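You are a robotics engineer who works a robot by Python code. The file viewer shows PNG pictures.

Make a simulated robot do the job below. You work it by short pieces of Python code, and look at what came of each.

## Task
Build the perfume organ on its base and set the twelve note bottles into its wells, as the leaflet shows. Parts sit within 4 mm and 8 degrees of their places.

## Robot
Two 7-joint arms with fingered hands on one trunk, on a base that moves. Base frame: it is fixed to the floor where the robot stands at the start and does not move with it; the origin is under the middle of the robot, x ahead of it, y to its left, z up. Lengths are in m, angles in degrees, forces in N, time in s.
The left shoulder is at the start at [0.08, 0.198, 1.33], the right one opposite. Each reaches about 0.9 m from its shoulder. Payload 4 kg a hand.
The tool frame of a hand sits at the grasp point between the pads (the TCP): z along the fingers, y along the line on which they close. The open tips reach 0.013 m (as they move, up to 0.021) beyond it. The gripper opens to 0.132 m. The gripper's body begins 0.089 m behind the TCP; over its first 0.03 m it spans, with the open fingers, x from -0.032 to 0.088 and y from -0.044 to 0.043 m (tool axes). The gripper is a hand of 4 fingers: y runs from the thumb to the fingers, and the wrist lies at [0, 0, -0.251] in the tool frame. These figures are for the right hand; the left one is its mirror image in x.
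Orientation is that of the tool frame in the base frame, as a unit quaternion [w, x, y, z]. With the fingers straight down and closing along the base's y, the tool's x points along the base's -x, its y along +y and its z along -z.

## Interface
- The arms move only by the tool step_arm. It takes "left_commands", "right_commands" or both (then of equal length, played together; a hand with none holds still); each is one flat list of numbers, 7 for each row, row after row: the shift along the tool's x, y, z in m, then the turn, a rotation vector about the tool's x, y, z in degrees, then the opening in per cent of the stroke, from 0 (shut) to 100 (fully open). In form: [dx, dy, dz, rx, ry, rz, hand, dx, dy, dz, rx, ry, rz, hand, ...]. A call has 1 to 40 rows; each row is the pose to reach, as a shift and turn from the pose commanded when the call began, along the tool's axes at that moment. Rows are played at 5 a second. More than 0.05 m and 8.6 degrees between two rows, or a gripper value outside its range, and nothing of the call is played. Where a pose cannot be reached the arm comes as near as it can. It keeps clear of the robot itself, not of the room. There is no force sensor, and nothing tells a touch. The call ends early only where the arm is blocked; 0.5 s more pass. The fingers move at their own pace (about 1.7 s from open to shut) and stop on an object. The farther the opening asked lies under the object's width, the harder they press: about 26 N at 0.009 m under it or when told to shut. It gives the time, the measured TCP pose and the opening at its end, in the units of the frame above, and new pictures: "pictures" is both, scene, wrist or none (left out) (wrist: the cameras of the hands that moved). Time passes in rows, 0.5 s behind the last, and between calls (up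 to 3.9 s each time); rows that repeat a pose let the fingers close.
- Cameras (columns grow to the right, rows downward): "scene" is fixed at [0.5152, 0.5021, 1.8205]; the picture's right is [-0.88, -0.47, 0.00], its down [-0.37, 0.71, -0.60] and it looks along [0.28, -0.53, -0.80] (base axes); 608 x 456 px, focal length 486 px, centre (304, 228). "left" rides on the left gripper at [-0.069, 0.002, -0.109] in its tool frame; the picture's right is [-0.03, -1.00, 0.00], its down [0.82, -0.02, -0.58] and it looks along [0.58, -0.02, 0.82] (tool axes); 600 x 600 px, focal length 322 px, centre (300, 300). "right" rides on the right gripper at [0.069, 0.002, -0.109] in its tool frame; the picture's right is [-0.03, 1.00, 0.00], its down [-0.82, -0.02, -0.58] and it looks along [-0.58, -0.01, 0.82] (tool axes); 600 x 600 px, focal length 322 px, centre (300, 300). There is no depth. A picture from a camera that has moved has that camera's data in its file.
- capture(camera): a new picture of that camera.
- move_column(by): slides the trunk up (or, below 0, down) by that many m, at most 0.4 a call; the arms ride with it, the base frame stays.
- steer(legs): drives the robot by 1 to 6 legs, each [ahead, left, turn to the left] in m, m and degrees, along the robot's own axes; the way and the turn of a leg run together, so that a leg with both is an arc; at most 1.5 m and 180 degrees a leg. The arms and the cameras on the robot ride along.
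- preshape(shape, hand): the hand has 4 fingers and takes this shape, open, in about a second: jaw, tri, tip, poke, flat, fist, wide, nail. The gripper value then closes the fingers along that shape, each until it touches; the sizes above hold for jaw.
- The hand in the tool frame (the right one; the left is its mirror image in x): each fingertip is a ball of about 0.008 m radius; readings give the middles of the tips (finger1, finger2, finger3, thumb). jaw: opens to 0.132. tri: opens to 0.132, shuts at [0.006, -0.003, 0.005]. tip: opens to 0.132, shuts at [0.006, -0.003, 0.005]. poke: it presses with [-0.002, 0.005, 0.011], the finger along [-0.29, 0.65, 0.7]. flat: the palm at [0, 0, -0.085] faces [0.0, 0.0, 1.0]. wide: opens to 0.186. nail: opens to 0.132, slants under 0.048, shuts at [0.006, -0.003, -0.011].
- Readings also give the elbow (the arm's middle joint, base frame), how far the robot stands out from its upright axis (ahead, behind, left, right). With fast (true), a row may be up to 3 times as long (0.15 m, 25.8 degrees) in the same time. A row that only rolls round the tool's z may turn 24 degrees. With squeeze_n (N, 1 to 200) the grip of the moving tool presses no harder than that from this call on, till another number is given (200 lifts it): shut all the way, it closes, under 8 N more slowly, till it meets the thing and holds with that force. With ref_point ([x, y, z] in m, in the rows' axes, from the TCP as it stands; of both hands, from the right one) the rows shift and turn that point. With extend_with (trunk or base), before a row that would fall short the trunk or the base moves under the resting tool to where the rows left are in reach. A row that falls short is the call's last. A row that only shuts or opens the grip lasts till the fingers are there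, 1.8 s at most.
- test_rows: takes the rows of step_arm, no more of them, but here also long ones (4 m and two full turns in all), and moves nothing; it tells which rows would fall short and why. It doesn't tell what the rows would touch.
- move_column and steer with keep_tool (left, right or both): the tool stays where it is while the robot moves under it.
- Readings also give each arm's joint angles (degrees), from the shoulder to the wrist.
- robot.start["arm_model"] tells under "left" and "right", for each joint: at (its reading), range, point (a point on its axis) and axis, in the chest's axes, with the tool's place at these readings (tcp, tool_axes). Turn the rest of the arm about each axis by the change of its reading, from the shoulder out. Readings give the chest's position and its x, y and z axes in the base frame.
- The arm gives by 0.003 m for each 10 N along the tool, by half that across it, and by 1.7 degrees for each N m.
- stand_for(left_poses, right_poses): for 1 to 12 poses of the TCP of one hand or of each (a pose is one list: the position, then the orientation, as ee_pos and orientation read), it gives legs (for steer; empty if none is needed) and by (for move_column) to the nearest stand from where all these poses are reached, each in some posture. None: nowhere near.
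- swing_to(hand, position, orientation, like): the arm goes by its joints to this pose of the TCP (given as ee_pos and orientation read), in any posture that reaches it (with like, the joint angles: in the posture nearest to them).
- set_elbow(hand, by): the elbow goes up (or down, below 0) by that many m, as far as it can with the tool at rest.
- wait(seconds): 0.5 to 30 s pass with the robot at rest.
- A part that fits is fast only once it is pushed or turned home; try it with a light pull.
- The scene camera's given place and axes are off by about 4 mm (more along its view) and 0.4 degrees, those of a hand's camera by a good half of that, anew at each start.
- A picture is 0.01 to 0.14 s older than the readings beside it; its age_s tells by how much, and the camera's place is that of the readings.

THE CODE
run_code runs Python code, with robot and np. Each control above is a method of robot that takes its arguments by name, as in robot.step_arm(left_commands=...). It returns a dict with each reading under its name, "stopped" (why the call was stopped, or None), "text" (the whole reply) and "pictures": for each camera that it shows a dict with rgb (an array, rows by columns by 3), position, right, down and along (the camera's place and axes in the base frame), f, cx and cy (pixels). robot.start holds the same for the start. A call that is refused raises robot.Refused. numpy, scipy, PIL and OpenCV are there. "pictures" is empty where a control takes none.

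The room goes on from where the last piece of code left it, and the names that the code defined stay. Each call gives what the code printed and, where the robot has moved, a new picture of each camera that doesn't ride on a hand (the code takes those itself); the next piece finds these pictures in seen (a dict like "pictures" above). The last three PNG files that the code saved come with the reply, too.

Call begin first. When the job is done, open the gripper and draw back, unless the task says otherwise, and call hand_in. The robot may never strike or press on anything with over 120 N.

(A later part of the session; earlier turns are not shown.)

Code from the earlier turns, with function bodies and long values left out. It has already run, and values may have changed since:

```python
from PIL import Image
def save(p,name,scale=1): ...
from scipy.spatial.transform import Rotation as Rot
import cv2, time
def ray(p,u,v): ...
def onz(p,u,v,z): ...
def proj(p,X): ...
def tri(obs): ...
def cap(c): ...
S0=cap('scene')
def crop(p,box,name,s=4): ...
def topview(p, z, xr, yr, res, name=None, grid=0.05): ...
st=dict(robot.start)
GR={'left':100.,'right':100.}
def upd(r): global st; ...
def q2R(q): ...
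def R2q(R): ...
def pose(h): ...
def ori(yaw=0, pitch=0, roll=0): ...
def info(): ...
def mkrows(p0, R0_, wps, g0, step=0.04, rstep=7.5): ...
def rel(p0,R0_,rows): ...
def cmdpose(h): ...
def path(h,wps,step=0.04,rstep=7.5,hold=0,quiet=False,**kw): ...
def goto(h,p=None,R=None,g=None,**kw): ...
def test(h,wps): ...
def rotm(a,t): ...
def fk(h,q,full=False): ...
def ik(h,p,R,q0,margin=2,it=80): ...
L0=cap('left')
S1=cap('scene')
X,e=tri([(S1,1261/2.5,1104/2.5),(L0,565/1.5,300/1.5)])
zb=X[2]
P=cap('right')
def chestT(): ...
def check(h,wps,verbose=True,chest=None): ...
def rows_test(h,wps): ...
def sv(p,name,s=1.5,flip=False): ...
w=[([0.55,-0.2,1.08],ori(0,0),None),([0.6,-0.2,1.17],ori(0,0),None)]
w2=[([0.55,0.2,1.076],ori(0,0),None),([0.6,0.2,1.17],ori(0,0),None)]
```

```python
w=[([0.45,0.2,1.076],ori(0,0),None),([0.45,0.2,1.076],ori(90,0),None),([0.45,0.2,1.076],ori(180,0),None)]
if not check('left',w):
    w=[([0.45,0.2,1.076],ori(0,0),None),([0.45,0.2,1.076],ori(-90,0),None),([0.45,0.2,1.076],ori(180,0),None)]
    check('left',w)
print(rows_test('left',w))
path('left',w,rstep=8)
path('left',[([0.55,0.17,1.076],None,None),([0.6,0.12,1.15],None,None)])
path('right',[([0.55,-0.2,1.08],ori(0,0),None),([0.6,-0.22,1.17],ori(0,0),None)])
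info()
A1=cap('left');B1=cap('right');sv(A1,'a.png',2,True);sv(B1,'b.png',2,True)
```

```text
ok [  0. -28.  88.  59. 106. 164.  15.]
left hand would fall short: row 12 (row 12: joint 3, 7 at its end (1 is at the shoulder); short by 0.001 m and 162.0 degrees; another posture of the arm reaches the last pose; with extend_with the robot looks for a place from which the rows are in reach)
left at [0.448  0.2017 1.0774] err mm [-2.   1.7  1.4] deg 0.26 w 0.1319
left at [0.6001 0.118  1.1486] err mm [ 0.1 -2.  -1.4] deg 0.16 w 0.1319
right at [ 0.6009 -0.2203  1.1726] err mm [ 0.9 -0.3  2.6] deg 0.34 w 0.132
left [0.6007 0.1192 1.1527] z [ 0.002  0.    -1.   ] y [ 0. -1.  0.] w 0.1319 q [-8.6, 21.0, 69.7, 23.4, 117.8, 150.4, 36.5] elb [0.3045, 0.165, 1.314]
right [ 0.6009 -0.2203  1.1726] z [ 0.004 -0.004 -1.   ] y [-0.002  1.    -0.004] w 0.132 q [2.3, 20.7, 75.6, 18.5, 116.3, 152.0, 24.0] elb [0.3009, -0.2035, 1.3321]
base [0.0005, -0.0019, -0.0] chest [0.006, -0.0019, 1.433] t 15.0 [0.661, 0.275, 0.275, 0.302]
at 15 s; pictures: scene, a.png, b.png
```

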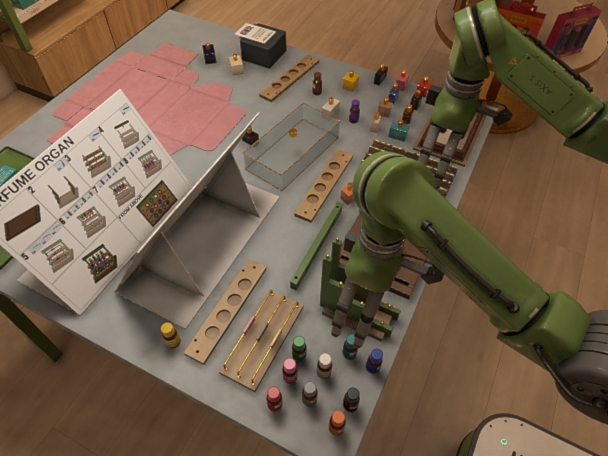

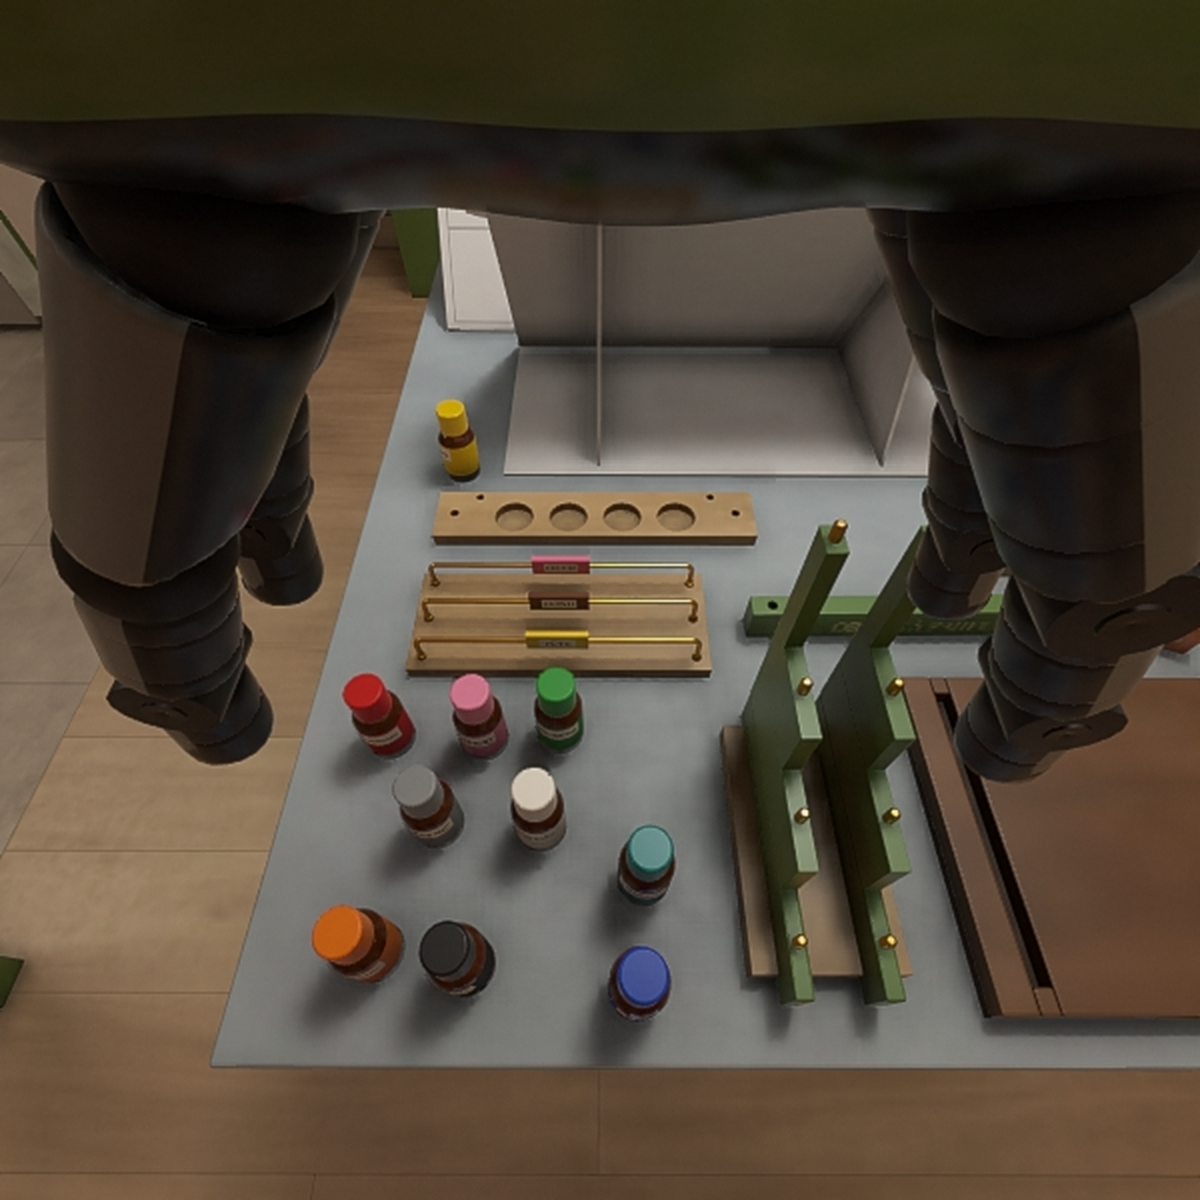

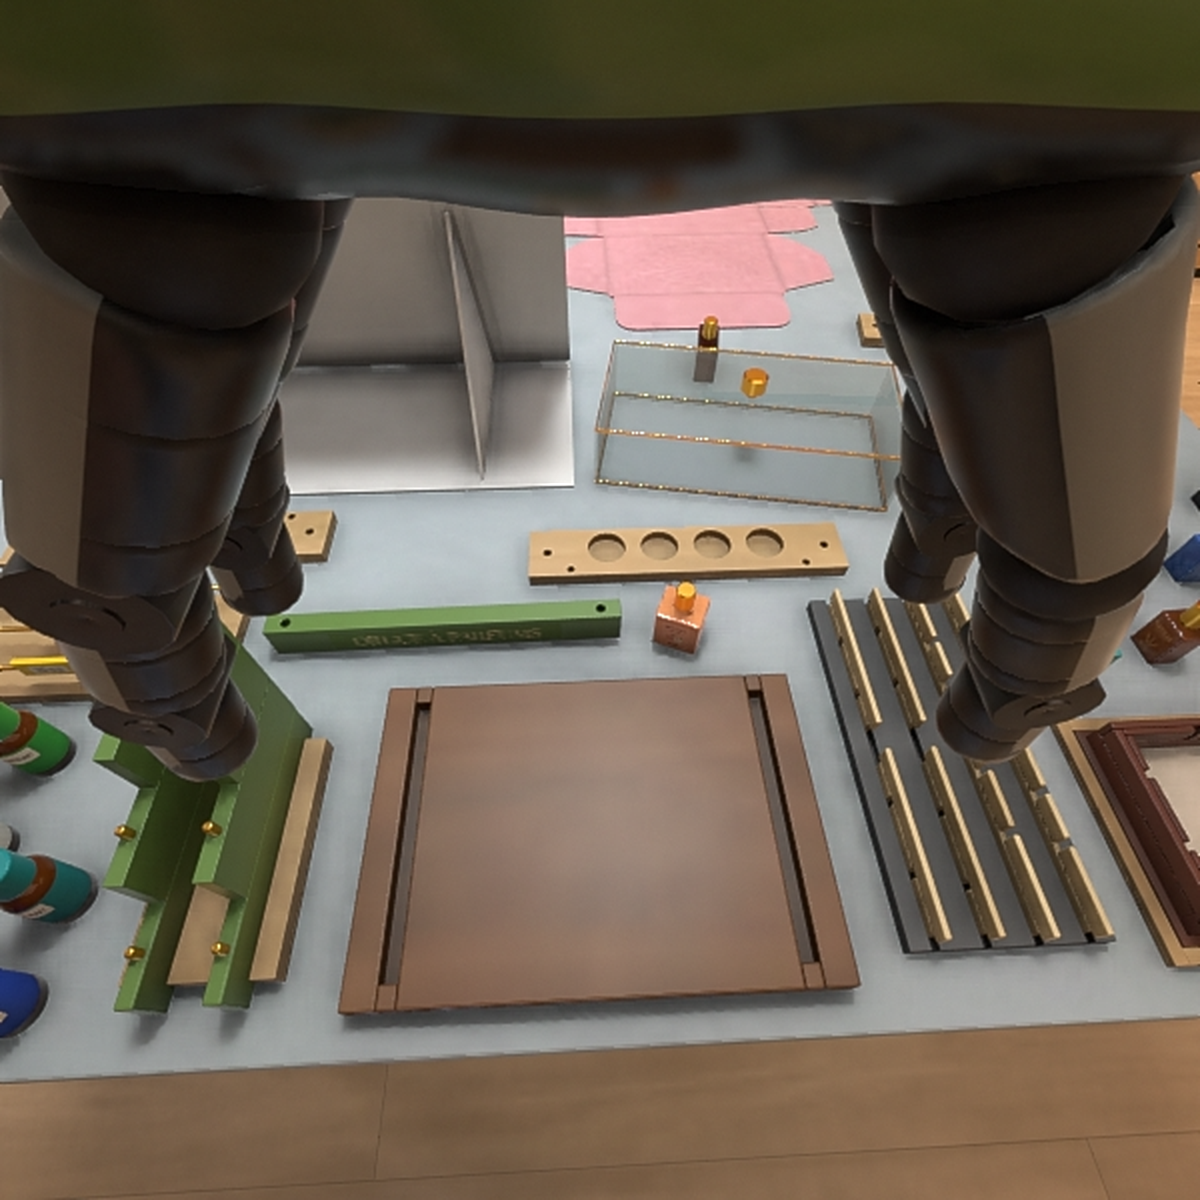

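```python
w=[([0.62,0.2,1.2],ori(180,0)*Rot.identity(),None)]
def oriL(yaw=0,pitch=0,roll=0): return ori(yaw,pitch,roll)*Rot.from_euler('z',180,degrees=True)
def O(h,yaw=0,pitch=0,roll=0): return oriL(yaw,pitch,roll) if h=='left' else ori(yaw,pitch,roll)
w=[([0.66,0.18,1.19],O('left',0,20),None),([0.66,0.2,1.27],O('left',0,45),None)]
if check('left',w): path('left',w)
w=[([0.66,-0.2,1.19],O('right',0,20),None),([0.6,-0.25,1.27],O('right',0,45),None)]
if check('right',w): path('right',w)
A2=cap('left');B2=cap('right');sv(A2,'a.png',2,True);sv(B2,'b.png',2,True)
info()
```

```text
ok [  1.   1.  68.  71. 142. 116.  51.]
left at [0.6586 0.1995 1.2669] err mm [-1.4 -0.5 -3.1] deg 0.34 w 0.1319
ok [  9. -11.  74.  81. 144. 123.  42.]
right at [ 0.6003 -0.2507  1.2682] err mm [ 0.3 -0.7 -1.8] deg 0.24 w 0.132
left [0.6584 0.1994 1.2672] z [ 0.7043  0.0045 -0.7099] y [ 0.0034 -1.     -0.0029] w 0.1319 q [0.3, 1.0, 68.4, 70.1, 141.4, 116.0, 51.2] elb [0.2542, 0.1946, 1.2368]
right [ 0.6003 -0.2507  1.2682] z [ 0.7048  0.0011 -0.7094] y [0.0011 1.     0.0026] w 0.132 q [8.8, -12.5, 77.0, 78.4, 144.4, 121.7, 43.0] elb [0.2087, -0.2179, 1.2266]
base [0.0005, -0.0019, -0.0] chest [0.0026, -0.0007, 1.4297] t 20.0 [0.688, 0.275, 0.283, 0.334]
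at 20 s; pictures: scene, a.png, b.png
```

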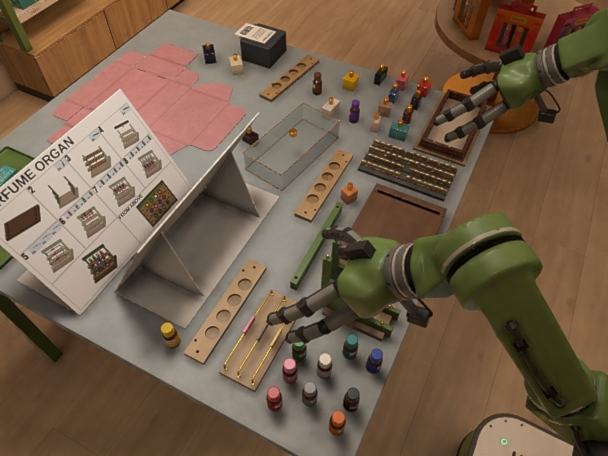

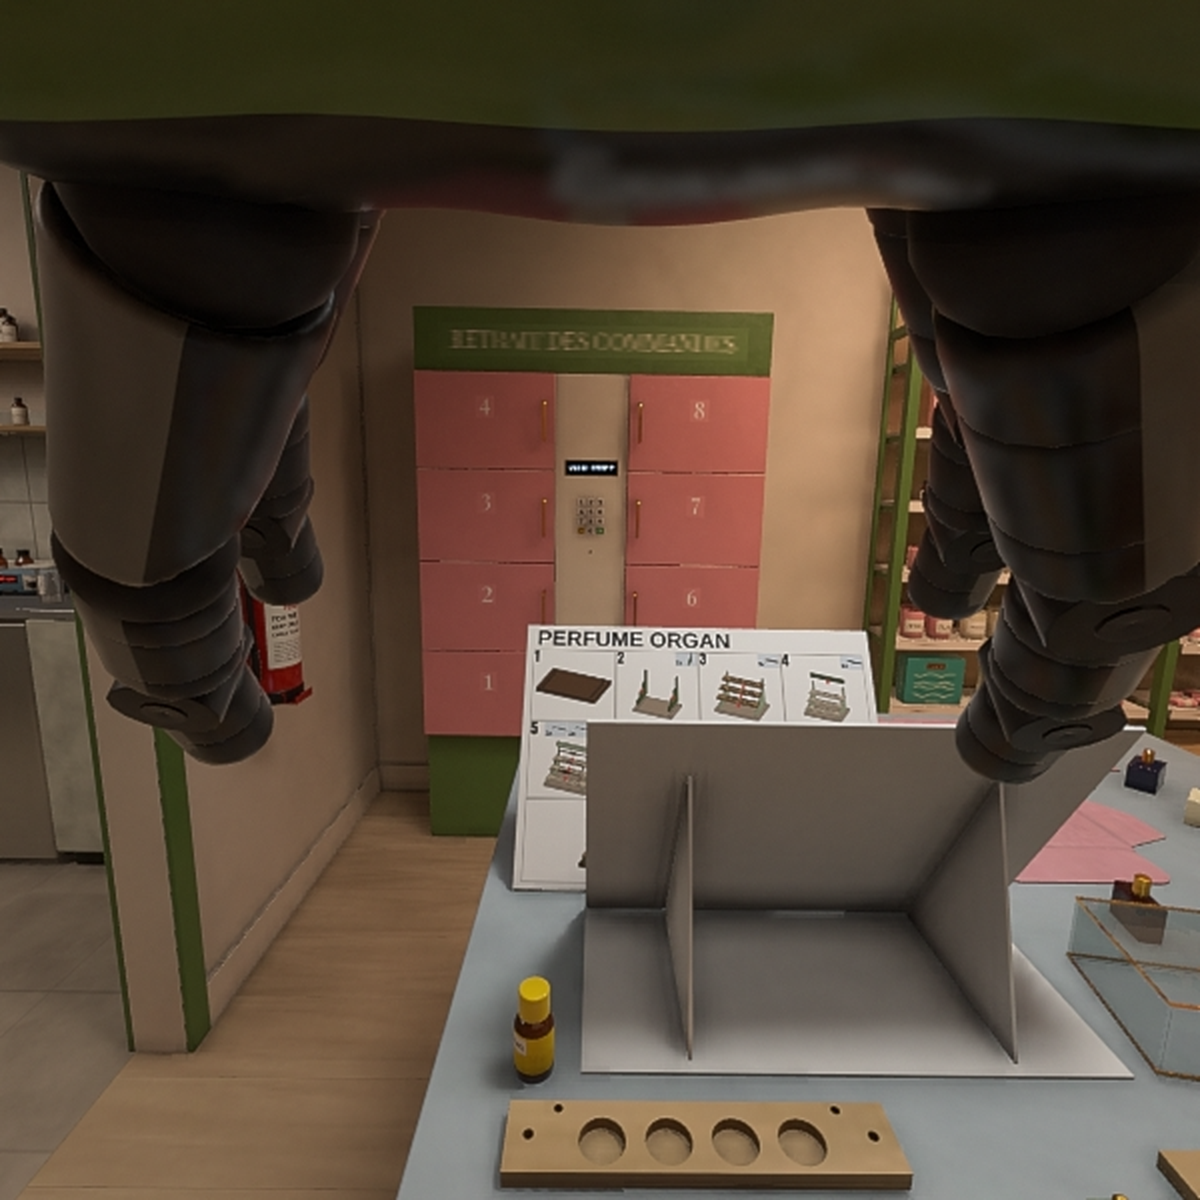

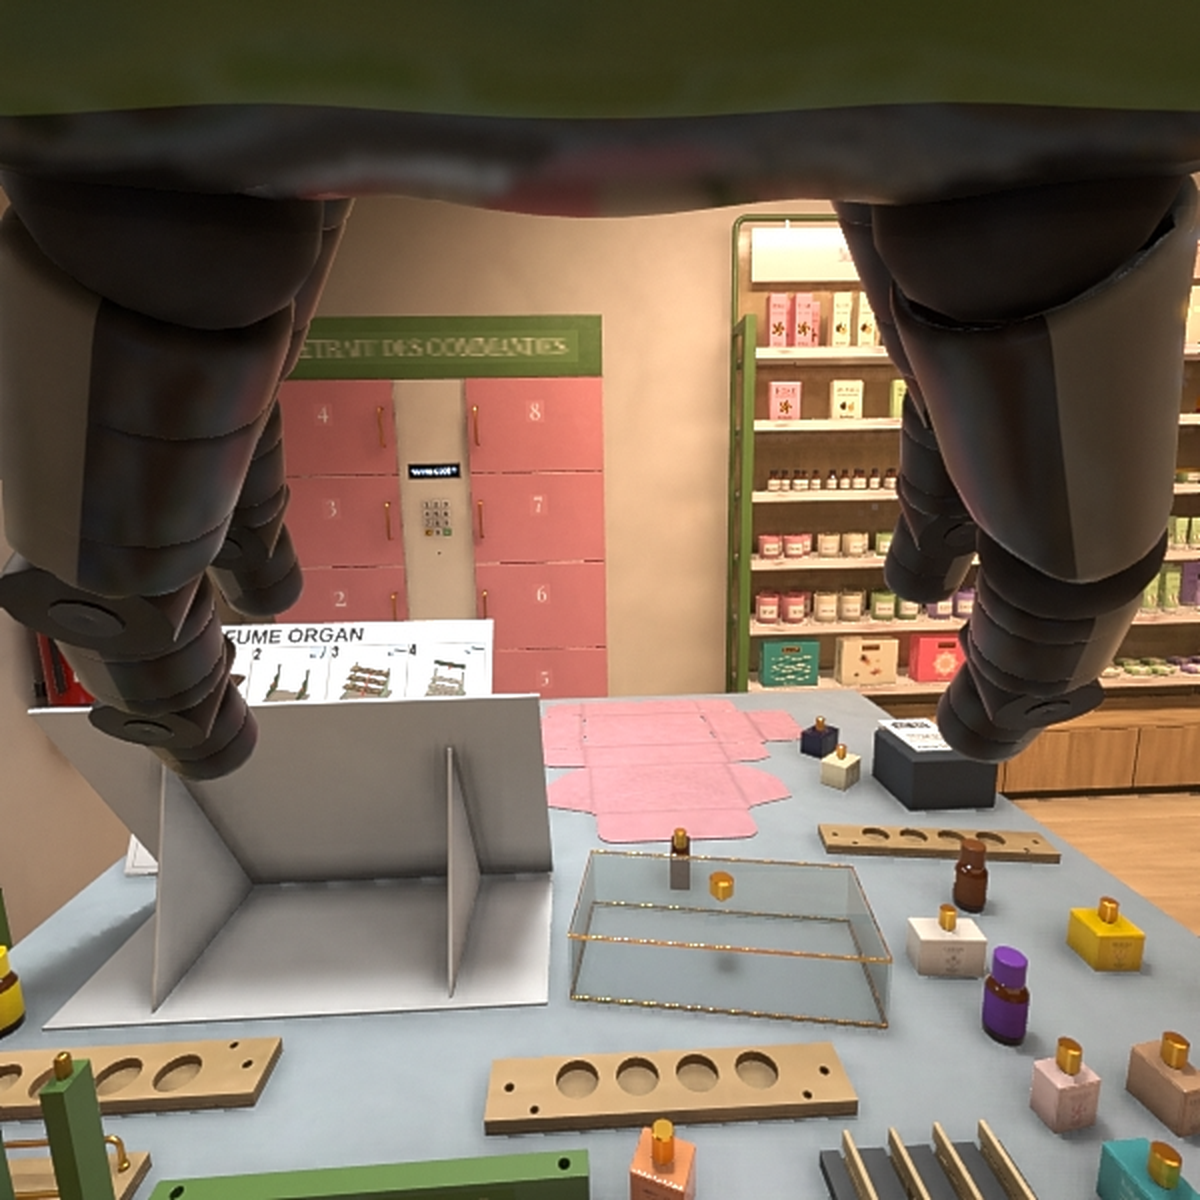

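```python
def F(p,u,v,s=2):  # pixel in a flipped picture scaled by s -> obs
    return (p,600-u/s,600-v/s)
print(tri([F(A2,587,721),F(B2,28,709),(S0,345/2.5,630/2.5)]))
print(tri([F(A2,1146,728),F(B2,540,694),(S0,648/2.5,283/2.5)]))
print(tri([F(A2,865,631),F(B2,494,619),(S0,300/2.5,222/2.5)]))
print(tri([F(A2,1134,1077),F(B2,548,1002),(S0,697/2.5,492/2.5)]))
print(tri([F(A2,512,888),F(B2,124,873),(S0,200/2.5,787/2.5)]))
print(tri([F(A1,990,1012),F(B1,340,1010)]))
r=upd(robot.steer(legs=[[0.15,-0.12,0],[0.3,0,0]])); info()
```

```text
(array([0.9893, 0.2168, 1.1261]), [array([1.1, 0.9]), array([-0. , -1.3]), array([ 0.4, -1. ])])
(array([ 0.9974, -0.2012,  1.1244]), [array([-0. , -1.5]), array([ 1.7, -1.3]), array([-0.1, -2.5])])
(array([ 1.3197, -0.1185,  1.1263]), [array([-0.7, -0.2]), array([ 0.7, -0.5]), array([-0.6, -0.8])])
(array([ 0.9604, -0.2026,  0.8606]), [array([ 1.5, -1.3]), array([ 0.7, -0.6]), array([ 0.2, -1.7])])
(array([1.1691, 0.301 , 0.8664]), [array([0.3, 0.7]), array([-0.4, -0.1]), array([0.4, 0.2])])
(array([ 0.5552, -0.0806,  0.8717]), [array([-0.3, -0.8]), array([-0.2,  0.8])])
left [1.1067 0.0826 1.2685] z [ 0.7074  0.006  -0.7068] y [ 0.0071 -1.     -0.0014] w 0.1319 q [0.3, 0.8, 68.6, 70.2, 141.3, 116.1, 51.1] elb [0.7037, 0.0814, 1.2386]
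right [ 1.047  -0.3674  1.2705] z [ 0.7075  0.0011 -0.7068] y [0.0011 1.     0.0026] w 0.132 q [8.9, -12.6, 77.1, 78.5, 144.4, 121.8, 42.9] elb [0.6599, -0.335, 1.2277]
base [0.4498, -0.1171, 0.1] chest [0.4522, -0.1189, 1.4297] t 23.9 [0.685, 0.275, 0.283, 0.334]
at 24 s; pictures: scene
```

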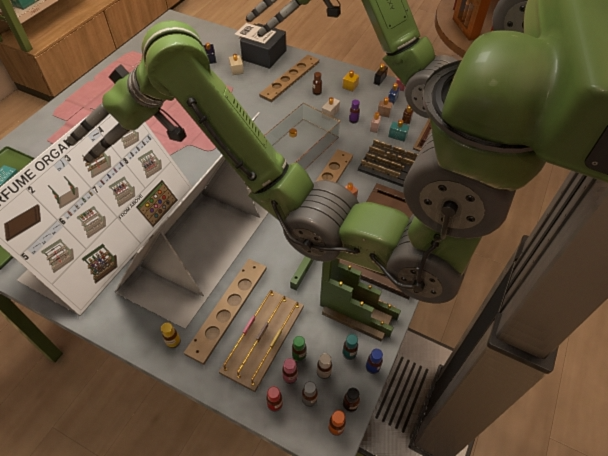

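```python
def camoff(h): return np.array([-0.069 if h=='left' else 0.069,0.002,-0.109])
def tcp_for_cam(h,c,R): return np.array(c)-R.apply(camoff(h))
R=O('left',0,25)
p=tcp_for_cam('left',[1.07,0.09,1.26],R);print(p)
w=[(p,R,None)]
if check('left',w): path('left',w)
P=cap('left');sv(P,'a.png',2,True);info()
```

```text
[1.1786 0.092  1.1904]
ok [  1.  31.  51.  38. 142. 116.  50.]
left at [1.182  0.0913 1.1915] err mm [ 3.4 -0.7  1.1] deg 0.21 w 0.1319
left [1.182  0.0913 1.1915] z [ 0.4198 -0.0004 -0.9076] y [-0.002  -1.     -0.0004] w 0.1319 q [1.3, 31.6, 50.2, 38.4, 141.4, 117.1, 49.4] elb [0.7873, 0.0833, 1.2991]
right [ 1.0518 -0.3673  1.2695] z [ 0.7061  0.0011 -0.7081] y [0.0011 1.     0.0026] w 0.132 q [8.9, -12.6, 77.1, 78.5, 144.4, 121.8, 42.9] elb [0.6599, -0.335, 1.2277]
base [0.45, -0.1172, 0.1] chest [0.4563, -0.1196, 1.4305] t 25.6 [0.761, 0.275, 0.292, 0.333]
at 26 s; pictures: scene, a.png
```

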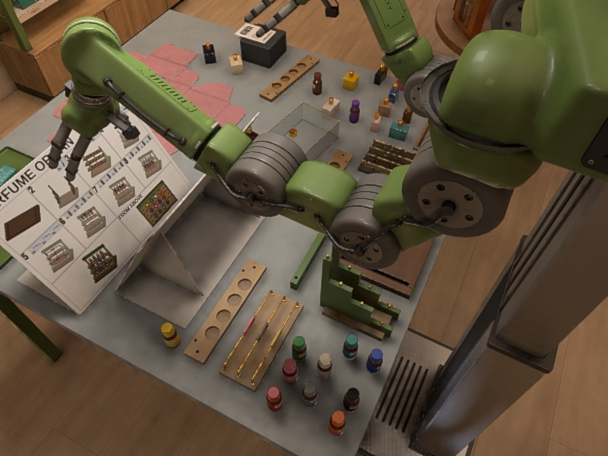

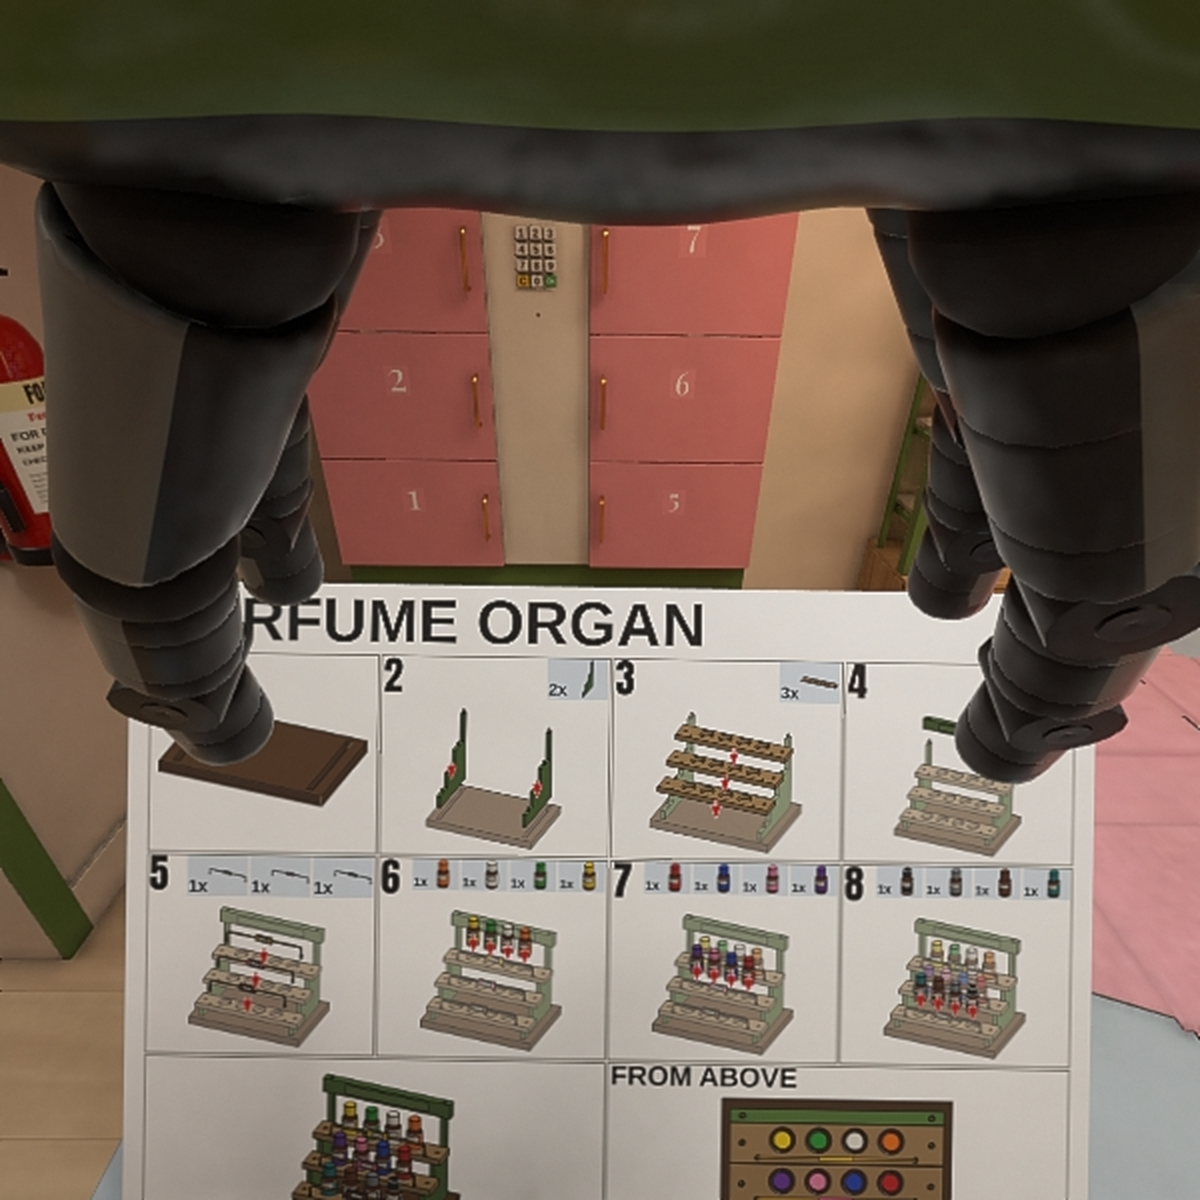

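```python
r=upd(robot.steer(legs=[[0.06,0,0]]))
def leaf(p,y0,y1,s0,s1,name,res=0.0002):
    o=np.array([1.1691,0,0.8664]);up=np.array([0.5,0,0.866])
    ys=np.arange(y1,y0,-res);ss=np.arange(s1,s0,-res);Y,S=np.meshgrid(ys,ss)
    Pp=o+S[...,None]*up+Y[...,None]*np.array([0,1,0])
    uv=proj(p,Pp).astype(np.float32)
    Image.fromarray(cv2.remap(np.asarray(p['rgb']).astype(np.uint8),uv[...,0]-0.5,uv[...,1]-0.5,cv2.INTER_CUBIC)).save(name)
w=[([1.2,0.2,1.17],O('left',0,15),None),([1.2,0.2,1.04],O('left',0,15),None)]
if check('left',w): path('left',w)
P1=cap('left');leaf(P1,0.08,0.31,0.0,0.28,'a.png')
w=[([1.2,0.0,1.04],O('left',0,15),None)]
if check('left',w): path('left',w)
P2=cap('left');leaf(P2,-0.13,0.1,0.0,0.28,'b.png')
info()
```

```text
ok [ 13.  27.  41.  36. 149. 108.  43.]
left at [1.1958 0.199  1.0418] err mm [-4.2 -1.   1.8] deg 0.46 w 0.1319
ok [ -9.  27.  38.  39. 143. 109.  63.]
left at [ 1.1997 -0.0004  1.0416] err mm [-0.3 -0.4  1.6] deg 0.37 w 0.1319
left [ 1.1997 -0.0004  1.0416] z [ 0.2579  0.0057 -0.9661] y [-0.0012 -1.     -0.0062] w 0.1319 q [-8.6, 26.8, 38.0, 39.8, 142.5, 108.9, 63.1] elb [0.8331, 0.0418, 1.2422]
right [ 1.1122 -0.3679  1.2688] z [ 0.7043  0.0011 -0.7099] y [0.0011 1.     0.0026] w 0.132 q [8.8, -12.7, 76.7, 78.7, 144.6, 121.3, 43.2] elb [0.7207, -0.3351, 1.2261]
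base [0.5113, -0.1212, -0.0] chest [0.5153, -0.1208, 1.4328] t 31.2 [0.719, 0.275, 0.275, 0.334]
at 31 s; pictures: scene, a.png, b.png
```

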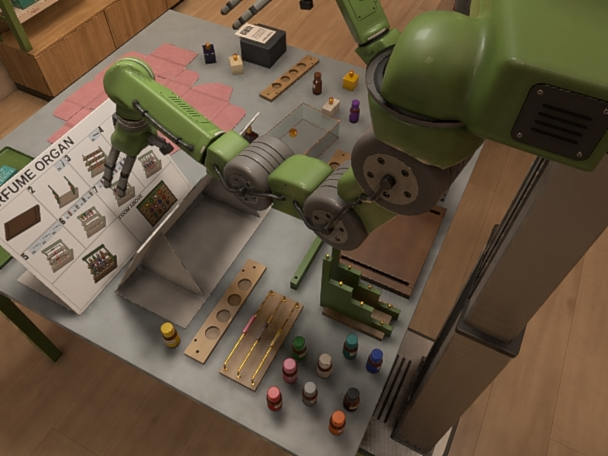

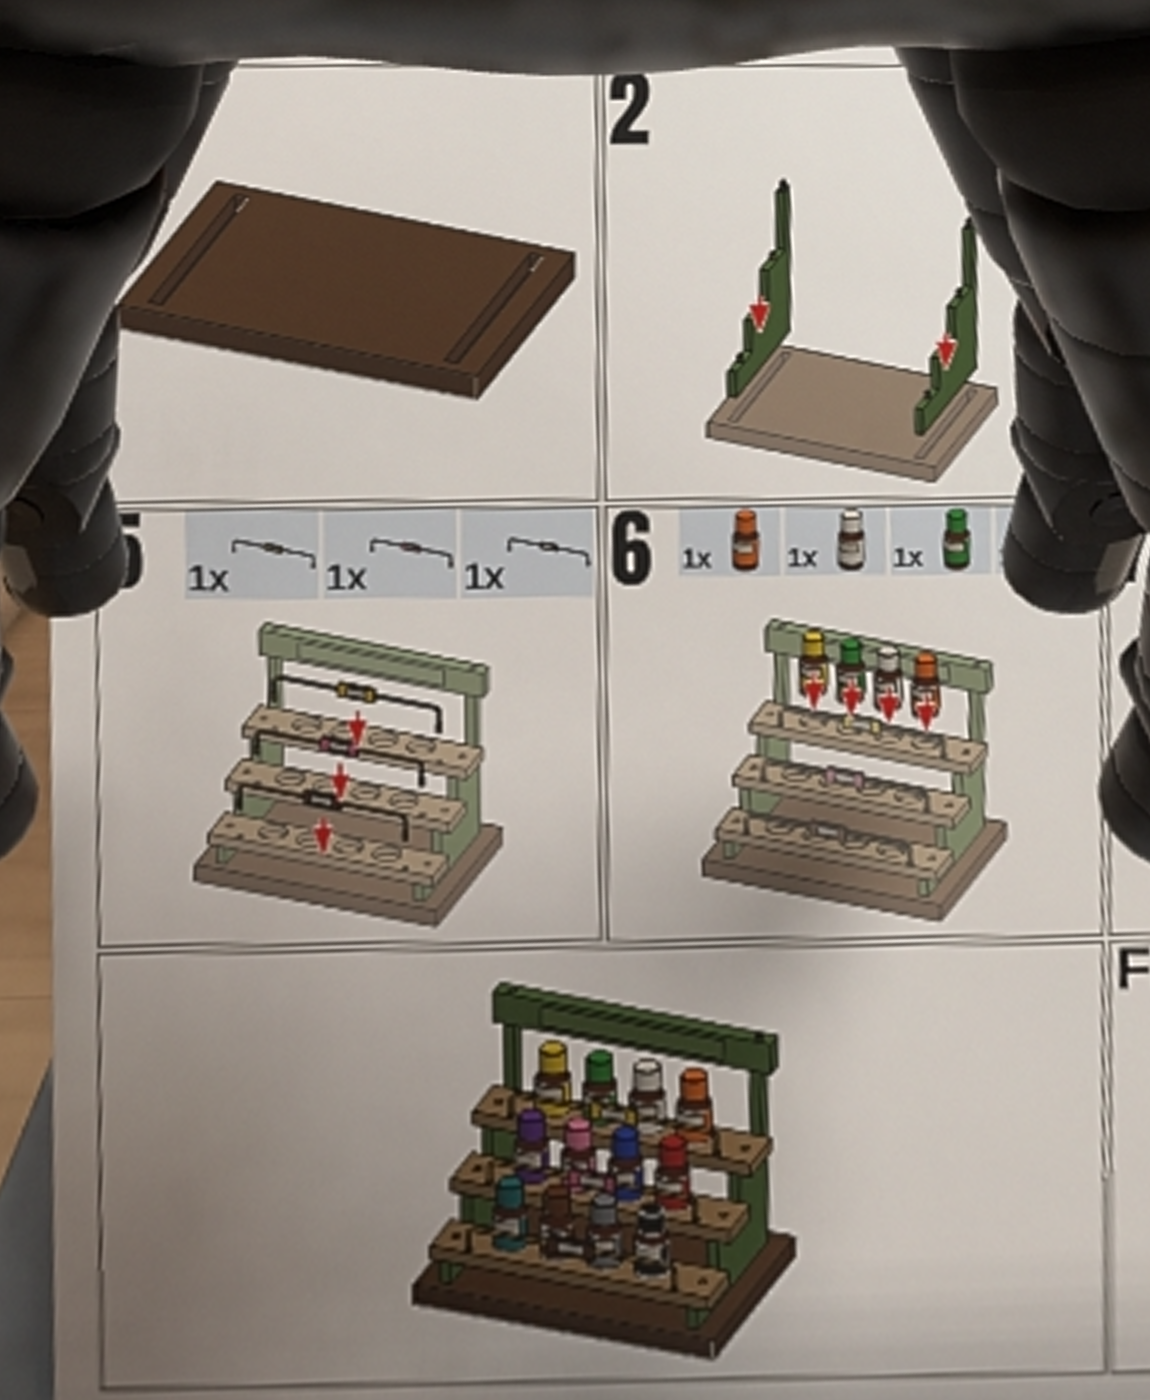

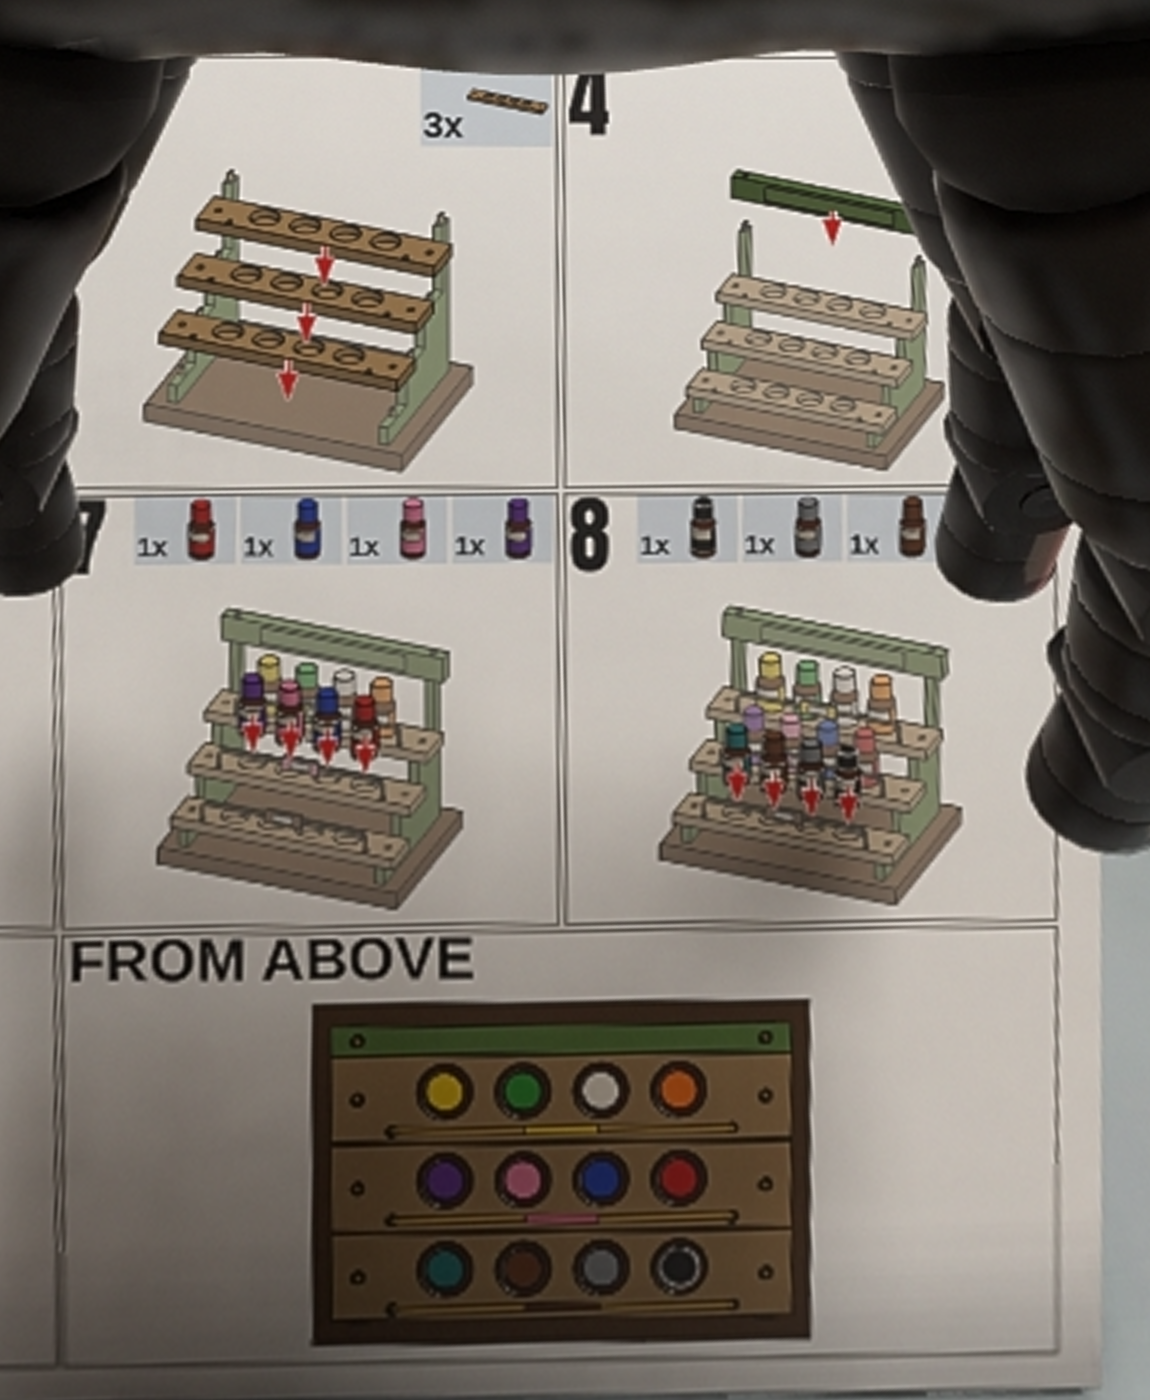

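```python
w=[([1.19,0.0,1.19],O('left',0,12),None),([1.15,0.03,1.2],O('left',0,0),None),([1.15,0.03,1.2],O('left',90,0),None),([1.15,0.03,1.2],O('left',179,0),None)]
if not check('left',w):
    w=w[:2]+[([1.15,0.03,1.2],O('left',-90,0),None),([1.15,0.03,1.2],O('left',-179,0),None)]
if check('left',w): path('left',w)
P=cap('left');sv(P,'a.png',1.6,True);info()
```

```text
row 27 of 31 fails [1.15 0.03 1.2 ] e 0.017 [ -5.  39.  52.  27. 105. 164. 172.]
ok [  -5.   40.   67.    2.  126.  140. -138.]
left at [1.1513 0.0307 1.1993] err mm [ 1.3  0.7 -0.7] deg 0.45 w 0.1319
left [1.1513 0.0307 1.1993] z [ 0.0021 -0.006  -1.    ] y [-0.022   0.9997 -0.006 ] w 0.1319 q [-4.9, 42.5, 62.9, 8.8, 117.7, 151.0, -146.5] elb [0.8554, 0.0555, 1.3601]
right [ 1.1122 -0.3674  1.2691] z [ 0.7043 -0.0015 -0.7099] y [0.0037 1.     0.0015] w 0.132 q [8.8, -12.8, 84.9, 71.6, 143.6, 123.0, 42.3] elb [0.7246, -0.3349, 1.2225]
base [0.5113, -0.1212, -0.0] chest [0.515, -0.1203, 1.405] t 38.3 [0.736, 0.275, 0.275, 0.334]
at 38 s; pictures: scene, a.png
```

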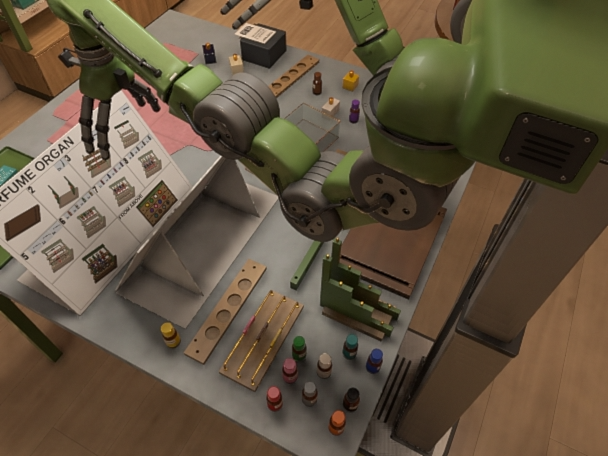

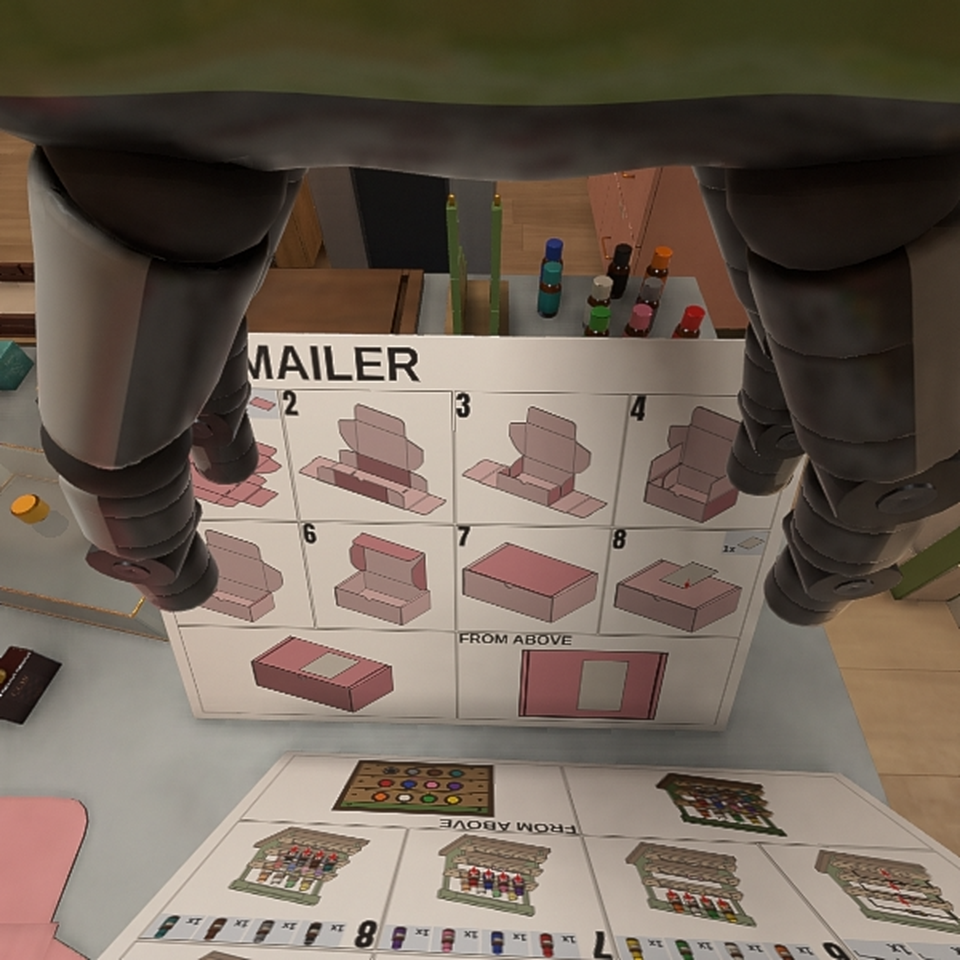

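```python
w=[([1.15,0.03,1.2],O('left',-90,0),None),([1.15,0.03,1.2],O('left',0,0),None),([1.15,0.08,1.22],O('left',0,20),None)]
if check('left',w): path('left',w)
r=upd(robot.steer(legs=[[-0.29,-0.02,0]])); info()
w=[([0.8,0.1,1.15],O('left',0,5),None),([0.78,0.1,1.08],O('left',0,0),None)]
if check('left',w): path('left',w)
w=[([0.82,-0.3,1.15],O('right',0,10),None),([0.78,-0.28,1.06],O('right',0,0),None)]
if check('right',w): path('right',w)
A3=cap('left');B3=cap('right');sv(A3,'a.png',2,True);sv(B3,'b.png',2,True)
info()
```

```text
ok [  0.  21.  63.  52. 115. 154.  24.]
left at [1.1502 0.0807 1.2198] err mm [ 0.2  0.7 -0.2] deg 0.44 w 0.1319
left [0.8582 0.0569 1.2222] z [ 0.3426  0.0056 -0.9395] y [-0.0009 -1.     -0.0063] w 0.1319 q [-0.3, 15.5, 70.5, 44.8, 123.0, 143.5, 33.3] elb [0.5174, 0.0573, 1.2873]
right [ 0.8191 -0.3898  1.2699] z [ 0.7061  0.0011 -0.7081] y [0.0011 1.     0.0026] w 0.132 q [8.8, -12.7, 79.6, 76.2, 144.2, 121.9, 42.9] elb [0.4305, -0.3587, 1.2282]
base [0.2212, -0.1399, 0.0] chest [0.2216, -0.1402, 1.4222] t 47.8 [0.667, 0.275, 0.279, 0.333]
ok [  5.   5.  70.  37. 120. 148.  25.]
left at [0.7814 0.1001 1.0781] err mm [ 1.4  0.1 -1.9] deg 0.26 w 0.1319
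ok [ -7.   3.  70.  36. 126. 141.  42.]
right at [ 0.7812 -0.281   1.061 ] err mm [ 1.2 -1.   1. ] deg 0.11 w 0.132
left [0.78   0.1017 1.0768] z [ 0.002  0.    -1.   ] y [ 0.002 -1.     0.   ] w 0.1319 q [5.1, 3.5, 71.7, 36.5, 122.1, 145.2, 27.0] elb [0.4813, 0.0735, 1.252]
right [ 0.7812 -0.281   1.061 ] z [ 0.     0.002 -1.   ] y [0.    1.    0.002] w 0.132 q [-6.6, 3.3, 68.9, 38.0, 124.1, 142.5, 40.9] elb [0.4821, -0.3137, 1.2445]
base [0.2214, -0.1398, 0.0] chest [0.2239, -0.1392, 1.4282] t 51.9 [0.621, 0.275, 0.323, 0.275]
at 52 s; pictures: scene, a.png, b.png
```

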